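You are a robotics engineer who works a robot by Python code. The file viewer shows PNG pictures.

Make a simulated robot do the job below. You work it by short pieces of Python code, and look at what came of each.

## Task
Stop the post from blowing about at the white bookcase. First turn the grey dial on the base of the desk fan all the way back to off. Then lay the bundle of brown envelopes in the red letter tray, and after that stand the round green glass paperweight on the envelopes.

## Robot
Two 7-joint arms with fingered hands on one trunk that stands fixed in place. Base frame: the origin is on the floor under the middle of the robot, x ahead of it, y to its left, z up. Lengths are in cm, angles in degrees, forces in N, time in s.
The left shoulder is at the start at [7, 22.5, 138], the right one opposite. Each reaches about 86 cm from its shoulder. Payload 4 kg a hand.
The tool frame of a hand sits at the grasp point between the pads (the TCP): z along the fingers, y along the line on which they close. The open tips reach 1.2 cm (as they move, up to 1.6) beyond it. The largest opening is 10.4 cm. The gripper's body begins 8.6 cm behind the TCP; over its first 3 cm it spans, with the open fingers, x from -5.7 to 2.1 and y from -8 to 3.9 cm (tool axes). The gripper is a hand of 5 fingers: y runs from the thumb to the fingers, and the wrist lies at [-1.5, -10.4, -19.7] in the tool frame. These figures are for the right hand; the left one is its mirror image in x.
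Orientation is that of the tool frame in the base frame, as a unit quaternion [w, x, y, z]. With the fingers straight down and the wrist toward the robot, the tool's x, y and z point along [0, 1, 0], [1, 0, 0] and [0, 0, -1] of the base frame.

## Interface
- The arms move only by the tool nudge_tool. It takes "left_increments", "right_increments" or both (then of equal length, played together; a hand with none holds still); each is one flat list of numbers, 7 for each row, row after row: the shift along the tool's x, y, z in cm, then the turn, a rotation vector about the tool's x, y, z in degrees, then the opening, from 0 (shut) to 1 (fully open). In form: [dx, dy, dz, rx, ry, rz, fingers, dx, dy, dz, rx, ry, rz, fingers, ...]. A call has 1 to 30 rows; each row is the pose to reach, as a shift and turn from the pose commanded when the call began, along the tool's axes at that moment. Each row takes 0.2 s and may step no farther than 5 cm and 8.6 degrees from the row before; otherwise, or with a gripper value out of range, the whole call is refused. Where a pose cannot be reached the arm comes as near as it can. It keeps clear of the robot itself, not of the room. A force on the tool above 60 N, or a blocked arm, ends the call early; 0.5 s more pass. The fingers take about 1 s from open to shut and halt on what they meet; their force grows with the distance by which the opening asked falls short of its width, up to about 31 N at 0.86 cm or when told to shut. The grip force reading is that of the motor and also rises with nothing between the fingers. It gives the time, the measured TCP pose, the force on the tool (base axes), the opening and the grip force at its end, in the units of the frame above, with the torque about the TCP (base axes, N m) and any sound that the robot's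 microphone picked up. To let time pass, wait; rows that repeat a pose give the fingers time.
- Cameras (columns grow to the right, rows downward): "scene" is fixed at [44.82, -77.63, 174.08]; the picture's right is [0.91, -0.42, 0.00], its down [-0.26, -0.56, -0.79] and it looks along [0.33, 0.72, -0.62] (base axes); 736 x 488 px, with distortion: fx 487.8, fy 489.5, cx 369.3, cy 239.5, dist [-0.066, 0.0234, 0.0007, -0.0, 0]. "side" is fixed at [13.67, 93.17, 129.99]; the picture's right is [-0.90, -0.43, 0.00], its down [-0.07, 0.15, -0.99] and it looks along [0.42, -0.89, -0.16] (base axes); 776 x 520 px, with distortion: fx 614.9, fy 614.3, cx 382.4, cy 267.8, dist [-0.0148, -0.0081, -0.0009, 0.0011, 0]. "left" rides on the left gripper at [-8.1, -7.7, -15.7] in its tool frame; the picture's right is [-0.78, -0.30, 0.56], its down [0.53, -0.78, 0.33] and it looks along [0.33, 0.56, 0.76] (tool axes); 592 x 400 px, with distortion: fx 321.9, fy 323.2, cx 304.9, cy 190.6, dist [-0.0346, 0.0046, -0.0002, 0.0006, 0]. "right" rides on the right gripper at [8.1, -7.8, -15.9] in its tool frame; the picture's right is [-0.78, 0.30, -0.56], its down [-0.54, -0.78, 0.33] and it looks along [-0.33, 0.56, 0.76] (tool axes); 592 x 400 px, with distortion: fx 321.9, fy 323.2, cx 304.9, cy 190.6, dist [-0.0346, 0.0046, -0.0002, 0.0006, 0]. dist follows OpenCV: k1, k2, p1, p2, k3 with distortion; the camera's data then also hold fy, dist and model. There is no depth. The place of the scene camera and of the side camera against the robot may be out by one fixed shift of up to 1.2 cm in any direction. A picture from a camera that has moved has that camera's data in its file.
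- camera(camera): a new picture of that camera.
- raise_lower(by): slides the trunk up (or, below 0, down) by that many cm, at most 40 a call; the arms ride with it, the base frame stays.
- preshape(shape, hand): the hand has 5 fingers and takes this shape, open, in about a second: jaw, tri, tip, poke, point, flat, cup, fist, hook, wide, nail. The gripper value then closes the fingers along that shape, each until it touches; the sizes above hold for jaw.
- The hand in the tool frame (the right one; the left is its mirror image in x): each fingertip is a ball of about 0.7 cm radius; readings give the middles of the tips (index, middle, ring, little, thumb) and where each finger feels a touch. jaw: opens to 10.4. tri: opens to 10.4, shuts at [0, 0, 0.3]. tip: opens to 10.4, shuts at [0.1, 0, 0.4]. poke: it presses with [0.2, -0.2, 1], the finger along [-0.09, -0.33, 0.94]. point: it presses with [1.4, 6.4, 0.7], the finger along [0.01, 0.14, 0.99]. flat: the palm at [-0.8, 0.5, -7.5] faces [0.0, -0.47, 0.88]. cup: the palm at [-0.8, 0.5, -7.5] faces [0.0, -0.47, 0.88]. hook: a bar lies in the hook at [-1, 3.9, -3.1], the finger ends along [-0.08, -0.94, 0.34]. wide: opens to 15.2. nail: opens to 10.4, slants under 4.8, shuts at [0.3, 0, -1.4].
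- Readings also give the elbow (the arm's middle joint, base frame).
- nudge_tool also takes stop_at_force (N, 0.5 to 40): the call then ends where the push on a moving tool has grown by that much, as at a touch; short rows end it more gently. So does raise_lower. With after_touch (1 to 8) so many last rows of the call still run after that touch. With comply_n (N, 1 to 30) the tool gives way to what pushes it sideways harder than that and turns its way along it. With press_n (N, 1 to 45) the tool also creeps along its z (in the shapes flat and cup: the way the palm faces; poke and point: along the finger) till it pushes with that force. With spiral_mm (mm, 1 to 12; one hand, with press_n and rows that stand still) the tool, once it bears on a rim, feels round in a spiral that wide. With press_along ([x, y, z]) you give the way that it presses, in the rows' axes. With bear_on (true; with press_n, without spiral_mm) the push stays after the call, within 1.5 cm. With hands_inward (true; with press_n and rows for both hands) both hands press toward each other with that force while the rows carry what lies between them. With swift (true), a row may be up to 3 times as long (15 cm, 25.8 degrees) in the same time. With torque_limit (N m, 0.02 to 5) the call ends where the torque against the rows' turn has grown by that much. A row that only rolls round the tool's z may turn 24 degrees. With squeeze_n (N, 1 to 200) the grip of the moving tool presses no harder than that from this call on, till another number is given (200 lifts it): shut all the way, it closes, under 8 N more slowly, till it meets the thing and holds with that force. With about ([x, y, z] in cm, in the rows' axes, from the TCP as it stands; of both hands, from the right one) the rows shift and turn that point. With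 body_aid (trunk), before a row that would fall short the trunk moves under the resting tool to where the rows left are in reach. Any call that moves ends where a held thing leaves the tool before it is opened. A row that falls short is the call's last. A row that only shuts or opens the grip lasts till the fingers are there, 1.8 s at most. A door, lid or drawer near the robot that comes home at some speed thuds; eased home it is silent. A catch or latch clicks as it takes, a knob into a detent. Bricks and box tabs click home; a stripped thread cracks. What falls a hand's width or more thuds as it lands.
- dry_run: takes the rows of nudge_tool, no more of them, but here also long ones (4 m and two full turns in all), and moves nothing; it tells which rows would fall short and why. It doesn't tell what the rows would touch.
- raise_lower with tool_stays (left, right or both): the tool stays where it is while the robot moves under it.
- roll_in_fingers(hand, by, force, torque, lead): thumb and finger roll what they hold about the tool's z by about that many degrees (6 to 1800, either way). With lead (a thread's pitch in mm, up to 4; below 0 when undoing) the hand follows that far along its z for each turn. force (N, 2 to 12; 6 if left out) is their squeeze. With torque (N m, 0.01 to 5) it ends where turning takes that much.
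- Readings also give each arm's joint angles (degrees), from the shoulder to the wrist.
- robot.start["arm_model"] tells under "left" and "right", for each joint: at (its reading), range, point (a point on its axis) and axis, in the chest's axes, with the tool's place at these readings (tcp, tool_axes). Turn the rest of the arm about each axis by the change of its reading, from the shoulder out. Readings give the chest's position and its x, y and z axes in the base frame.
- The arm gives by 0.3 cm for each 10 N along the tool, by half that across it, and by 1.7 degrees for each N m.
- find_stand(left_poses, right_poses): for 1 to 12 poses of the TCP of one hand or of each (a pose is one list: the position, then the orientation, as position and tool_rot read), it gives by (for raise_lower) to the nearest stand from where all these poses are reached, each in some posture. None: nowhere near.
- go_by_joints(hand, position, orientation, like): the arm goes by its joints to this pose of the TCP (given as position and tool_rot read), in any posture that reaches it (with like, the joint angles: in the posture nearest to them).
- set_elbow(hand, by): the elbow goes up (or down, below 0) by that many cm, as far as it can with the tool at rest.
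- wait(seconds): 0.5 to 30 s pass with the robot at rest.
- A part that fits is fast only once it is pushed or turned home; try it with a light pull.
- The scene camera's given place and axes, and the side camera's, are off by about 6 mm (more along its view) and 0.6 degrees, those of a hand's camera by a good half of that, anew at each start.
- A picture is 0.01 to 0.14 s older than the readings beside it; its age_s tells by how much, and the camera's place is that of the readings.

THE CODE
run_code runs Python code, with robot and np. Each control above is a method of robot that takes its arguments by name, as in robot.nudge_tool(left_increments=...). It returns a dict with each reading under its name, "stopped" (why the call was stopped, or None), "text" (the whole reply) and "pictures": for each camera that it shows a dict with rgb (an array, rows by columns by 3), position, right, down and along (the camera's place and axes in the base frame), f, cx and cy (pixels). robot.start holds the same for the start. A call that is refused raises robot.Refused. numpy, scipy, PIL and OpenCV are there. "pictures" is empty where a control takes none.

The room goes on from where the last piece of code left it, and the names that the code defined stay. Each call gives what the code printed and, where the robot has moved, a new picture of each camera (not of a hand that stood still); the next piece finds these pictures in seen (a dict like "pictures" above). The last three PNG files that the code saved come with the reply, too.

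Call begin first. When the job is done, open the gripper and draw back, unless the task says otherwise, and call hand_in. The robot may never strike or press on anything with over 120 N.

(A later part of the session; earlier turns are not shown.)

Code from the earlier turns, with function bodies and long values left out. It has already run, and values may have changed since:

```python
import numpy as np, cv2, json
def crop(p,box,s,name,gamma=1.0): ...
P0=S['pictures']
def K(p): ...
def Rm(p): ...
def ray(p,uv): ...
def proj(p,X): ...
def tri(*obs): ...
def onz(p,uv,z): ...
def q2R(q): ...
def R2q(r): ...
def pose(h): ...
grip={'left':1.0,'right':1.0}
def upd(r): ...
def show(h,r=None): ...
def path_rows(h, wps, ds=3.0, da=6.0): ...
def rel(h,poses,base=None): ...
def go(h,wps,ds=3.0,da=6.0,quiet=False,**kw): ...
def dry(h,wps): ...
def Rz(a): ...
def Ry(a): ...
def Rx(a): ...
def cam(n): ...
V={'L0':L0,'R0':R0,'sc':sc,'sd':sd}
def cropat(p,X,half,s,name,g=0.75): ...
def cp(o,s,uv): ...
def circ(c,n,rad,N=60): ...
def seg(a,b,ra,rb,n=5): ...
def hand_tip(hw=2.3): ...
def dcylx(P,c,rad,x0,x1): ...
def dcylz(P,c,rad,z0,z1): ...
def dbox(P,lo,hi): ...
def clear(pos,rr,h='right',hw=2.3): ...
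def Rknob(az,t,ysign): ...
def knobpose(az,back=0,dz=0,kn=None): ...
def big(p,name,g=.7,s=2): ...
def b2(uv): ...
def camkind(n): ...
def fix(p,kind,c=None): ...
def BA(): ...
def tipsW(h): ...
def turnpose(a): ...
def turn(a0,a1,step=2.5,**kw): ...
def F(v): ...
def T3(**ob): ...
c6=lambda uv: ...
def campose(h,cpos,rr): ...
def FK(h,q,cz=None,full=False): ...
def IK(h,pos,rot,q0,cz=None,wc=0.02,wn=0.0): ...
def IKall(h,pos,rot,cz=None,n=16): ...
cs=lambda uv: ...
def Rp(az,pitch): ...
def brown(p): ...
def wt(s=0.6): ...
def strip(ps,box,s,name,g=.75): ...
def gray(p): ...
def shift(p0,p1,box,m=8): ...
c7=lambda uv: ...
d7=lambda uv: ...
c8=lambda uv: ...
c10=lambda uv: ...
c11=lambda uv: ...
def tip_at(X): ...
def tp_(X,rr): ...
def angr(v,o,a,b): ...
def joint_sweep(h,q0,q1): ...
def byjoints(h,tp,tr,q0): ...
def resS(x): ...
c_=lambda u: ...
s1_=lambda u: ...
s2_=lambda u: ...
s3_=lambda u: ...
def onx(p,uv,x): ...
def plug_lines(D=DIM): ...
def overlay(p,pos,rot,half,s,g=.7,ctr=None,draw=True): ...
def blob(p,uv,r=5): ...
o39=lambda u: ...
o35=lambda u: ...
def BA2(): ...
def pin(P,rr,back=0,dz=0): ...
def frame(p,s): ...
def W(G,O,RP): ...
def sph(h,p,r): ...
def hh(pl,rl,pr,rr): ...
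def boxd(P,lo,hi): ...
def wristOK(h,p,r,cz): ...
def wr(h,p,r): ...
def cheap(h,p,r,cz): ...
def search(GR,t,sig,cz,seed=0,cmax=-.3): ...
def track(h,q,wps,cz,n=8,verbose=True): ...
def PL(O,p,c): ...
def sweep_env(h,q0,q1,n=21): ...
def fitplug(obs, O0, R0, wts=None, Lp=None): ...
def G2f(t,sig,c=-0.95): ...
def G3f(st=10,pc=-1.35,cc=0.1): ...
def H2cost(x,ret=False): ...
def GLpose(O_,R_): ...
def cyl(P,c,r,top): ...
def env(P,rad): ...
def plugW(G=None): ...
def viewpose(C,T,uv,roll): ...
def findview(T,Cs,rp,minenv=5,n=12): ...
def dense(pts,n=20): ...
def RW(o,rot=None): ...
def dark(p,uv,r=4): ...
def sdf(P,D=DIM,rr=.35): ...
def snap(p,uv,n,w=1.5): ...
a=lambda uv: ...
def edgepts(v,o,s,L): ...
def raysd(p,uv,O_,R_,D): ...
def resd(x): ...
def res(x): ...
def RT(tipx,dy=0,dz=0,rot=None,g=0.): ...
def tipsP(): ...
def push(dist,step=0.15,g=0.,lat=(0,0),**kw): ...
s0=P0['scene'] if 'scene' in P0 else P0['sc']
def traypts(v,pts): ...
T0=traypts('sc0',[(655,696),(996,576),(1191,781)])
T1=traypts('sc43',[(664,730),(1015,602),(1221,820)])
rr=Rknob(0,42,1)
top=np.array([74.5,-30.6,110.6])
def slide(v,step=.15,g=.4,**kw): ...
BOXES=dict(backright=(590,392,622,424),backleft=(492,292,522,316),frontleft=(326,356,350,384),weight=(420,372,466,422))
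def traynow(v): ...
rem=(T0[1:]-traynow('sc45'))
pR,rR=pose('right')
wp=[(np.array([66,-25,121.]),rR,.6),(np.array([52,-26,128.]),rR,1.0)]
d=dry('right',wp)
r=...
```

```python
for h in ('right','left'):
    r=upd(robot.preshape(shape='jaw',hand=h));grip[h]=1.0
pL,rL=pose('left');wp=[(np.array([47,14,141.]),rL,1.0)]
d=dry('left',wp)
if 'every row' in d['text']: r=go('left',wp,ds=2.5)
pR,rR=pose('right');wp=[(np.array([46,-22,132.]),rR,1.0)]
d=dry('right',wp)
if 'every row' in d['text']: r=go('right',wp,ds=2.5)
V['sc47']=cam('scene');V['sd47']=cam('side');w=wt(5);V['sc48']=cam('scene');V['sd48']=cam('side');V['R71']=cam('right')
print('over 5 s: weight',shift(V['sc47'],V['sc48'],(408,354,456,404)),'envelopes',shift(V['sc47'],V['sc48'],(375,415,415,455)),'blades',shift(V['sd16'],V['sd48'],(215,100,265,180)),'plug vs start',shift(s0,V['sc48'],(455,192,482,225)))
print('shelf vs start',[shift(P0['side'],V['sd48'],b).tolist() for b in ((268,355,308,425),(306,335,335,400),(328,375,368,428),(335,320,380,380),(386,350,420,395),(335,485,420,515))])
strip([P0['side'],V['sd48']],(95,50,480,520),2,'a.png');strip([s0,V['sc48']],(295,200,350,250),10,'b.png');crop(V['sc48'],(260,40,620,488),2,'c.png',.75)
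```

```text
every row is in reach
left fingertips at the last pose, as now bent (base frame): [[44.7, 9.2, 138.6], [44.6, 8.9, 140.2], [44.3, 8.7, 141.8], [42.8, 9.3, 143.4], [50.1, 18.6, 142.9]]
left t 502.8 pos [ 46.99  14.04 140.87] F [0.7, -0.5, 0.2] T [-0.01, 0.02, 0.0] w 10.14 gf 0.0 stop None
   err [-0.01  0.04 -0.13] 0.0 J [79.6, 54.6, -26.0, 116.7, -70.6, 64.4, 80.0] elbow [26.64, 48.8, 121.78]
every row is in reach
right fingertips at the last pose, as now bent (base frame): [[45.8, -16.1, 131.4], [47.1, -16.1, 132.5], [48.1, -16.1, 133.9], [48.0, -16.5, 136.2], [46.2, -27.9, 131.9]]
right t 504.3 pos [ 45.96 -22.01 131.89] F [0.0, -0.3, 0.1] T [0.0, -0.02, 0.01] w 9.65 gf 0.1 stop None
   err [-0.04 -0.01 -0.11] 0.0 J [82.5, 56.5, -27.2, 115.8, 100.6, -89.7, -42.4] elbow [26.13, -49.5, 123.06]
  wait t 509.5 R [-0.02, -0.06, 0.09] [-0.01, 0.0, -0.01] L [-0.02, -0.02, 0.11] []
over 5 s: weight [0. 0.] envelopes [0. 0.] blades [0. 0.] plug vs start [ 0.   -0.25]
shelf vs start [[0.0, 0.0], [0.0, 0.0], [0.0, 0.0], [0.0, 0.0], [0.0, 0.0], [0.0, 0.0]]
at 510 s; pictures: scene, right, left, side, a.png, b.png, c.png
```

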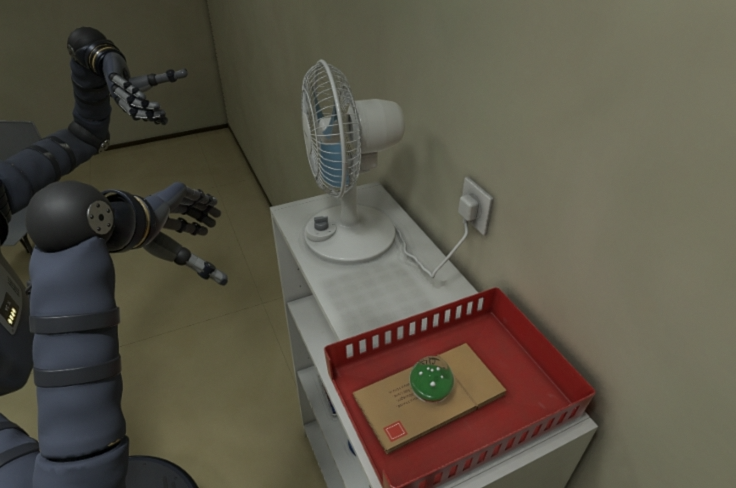

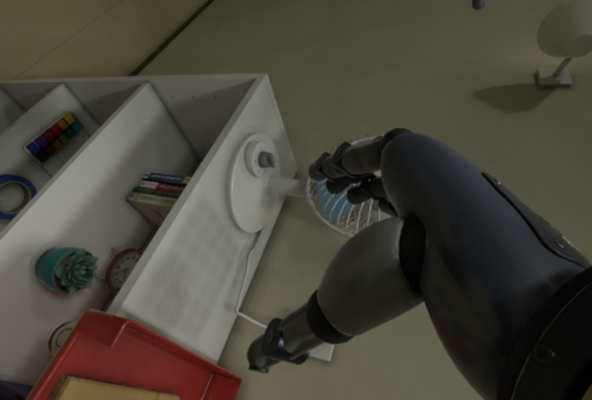

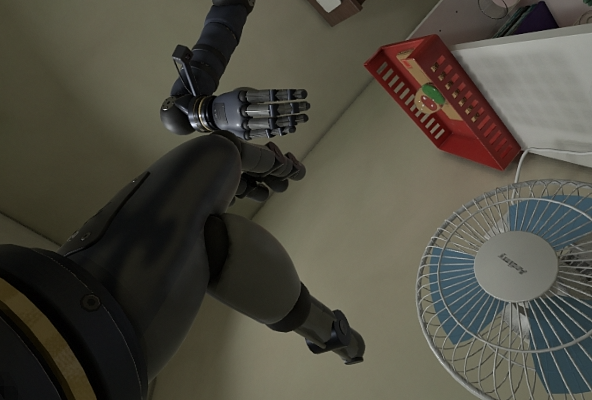

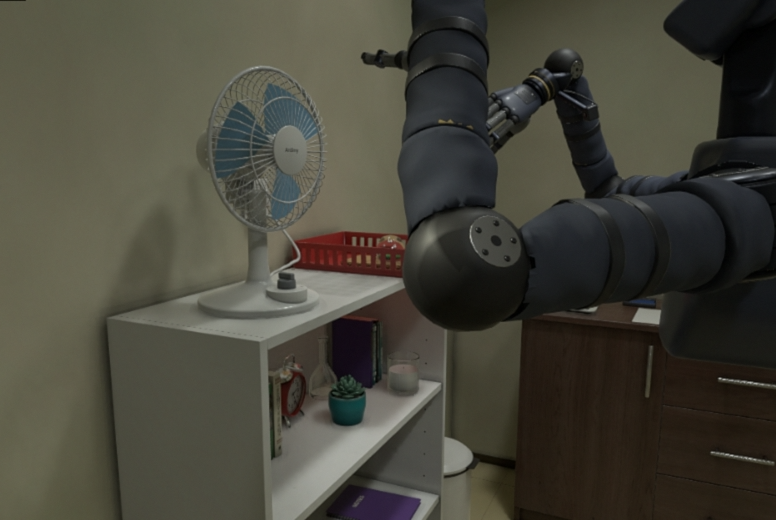

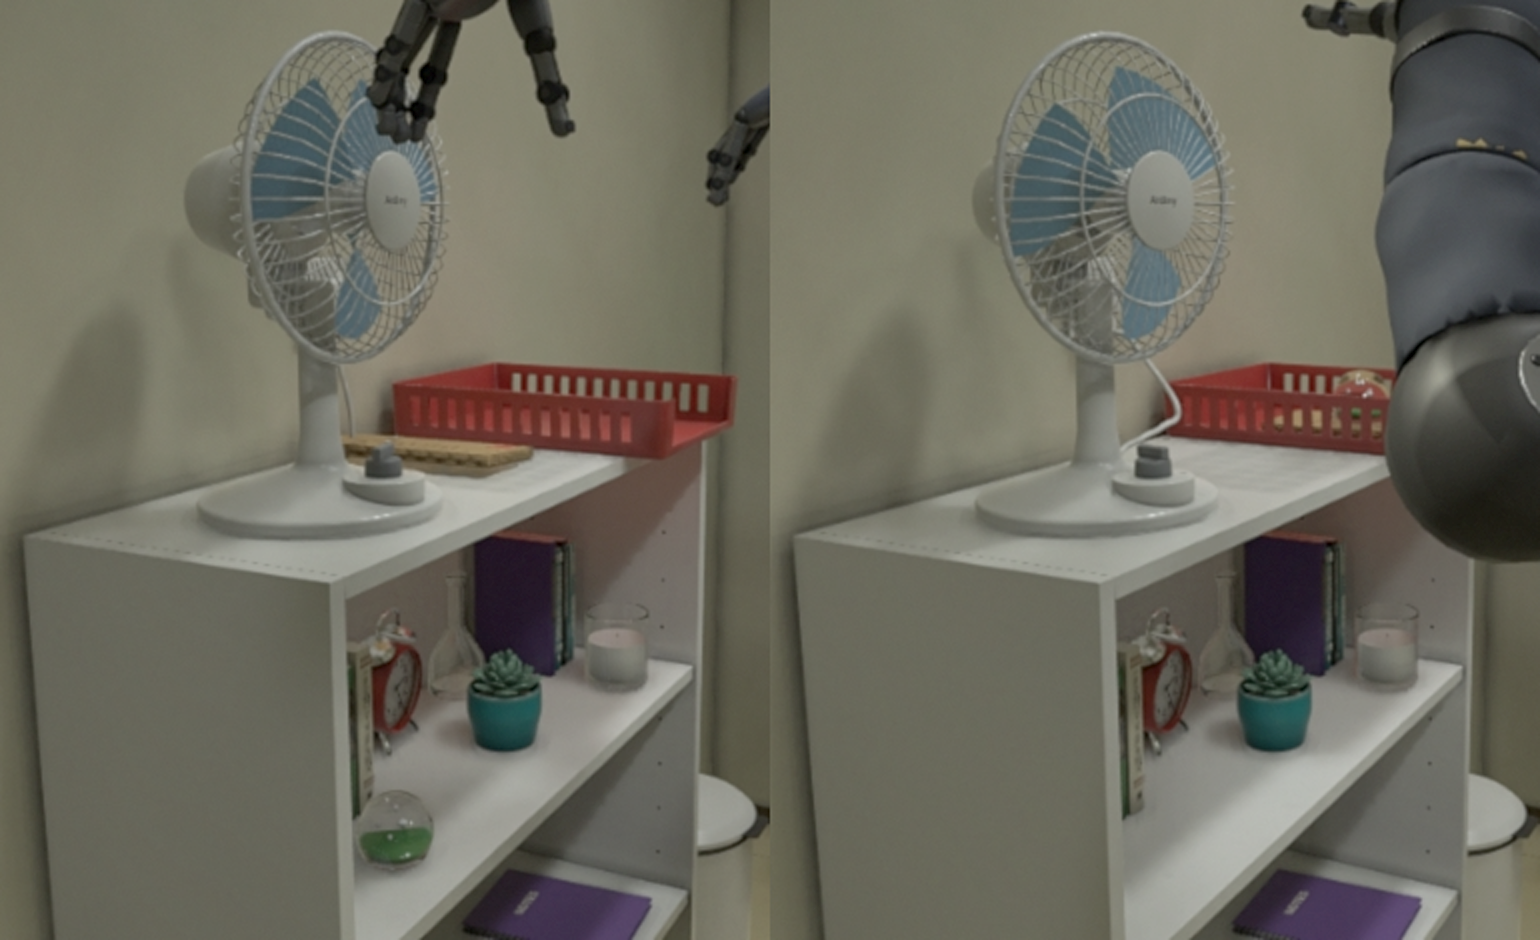

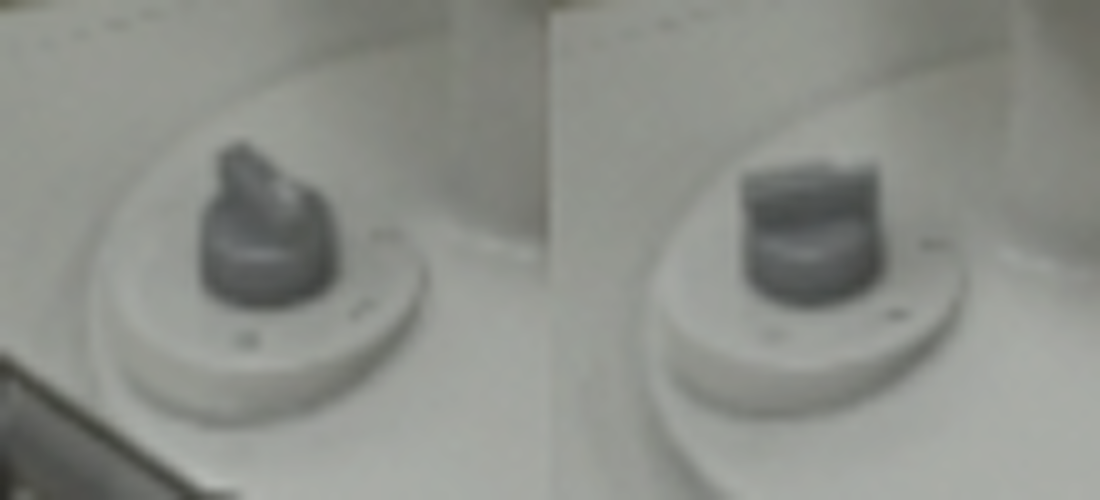

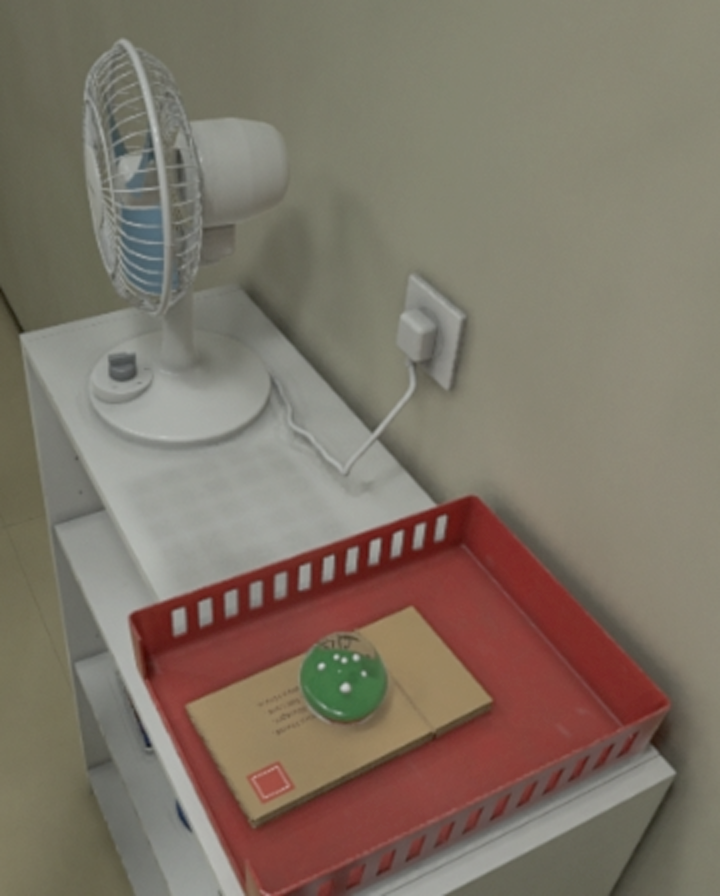

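Request:
hand_in()

```text
Handed in.
```

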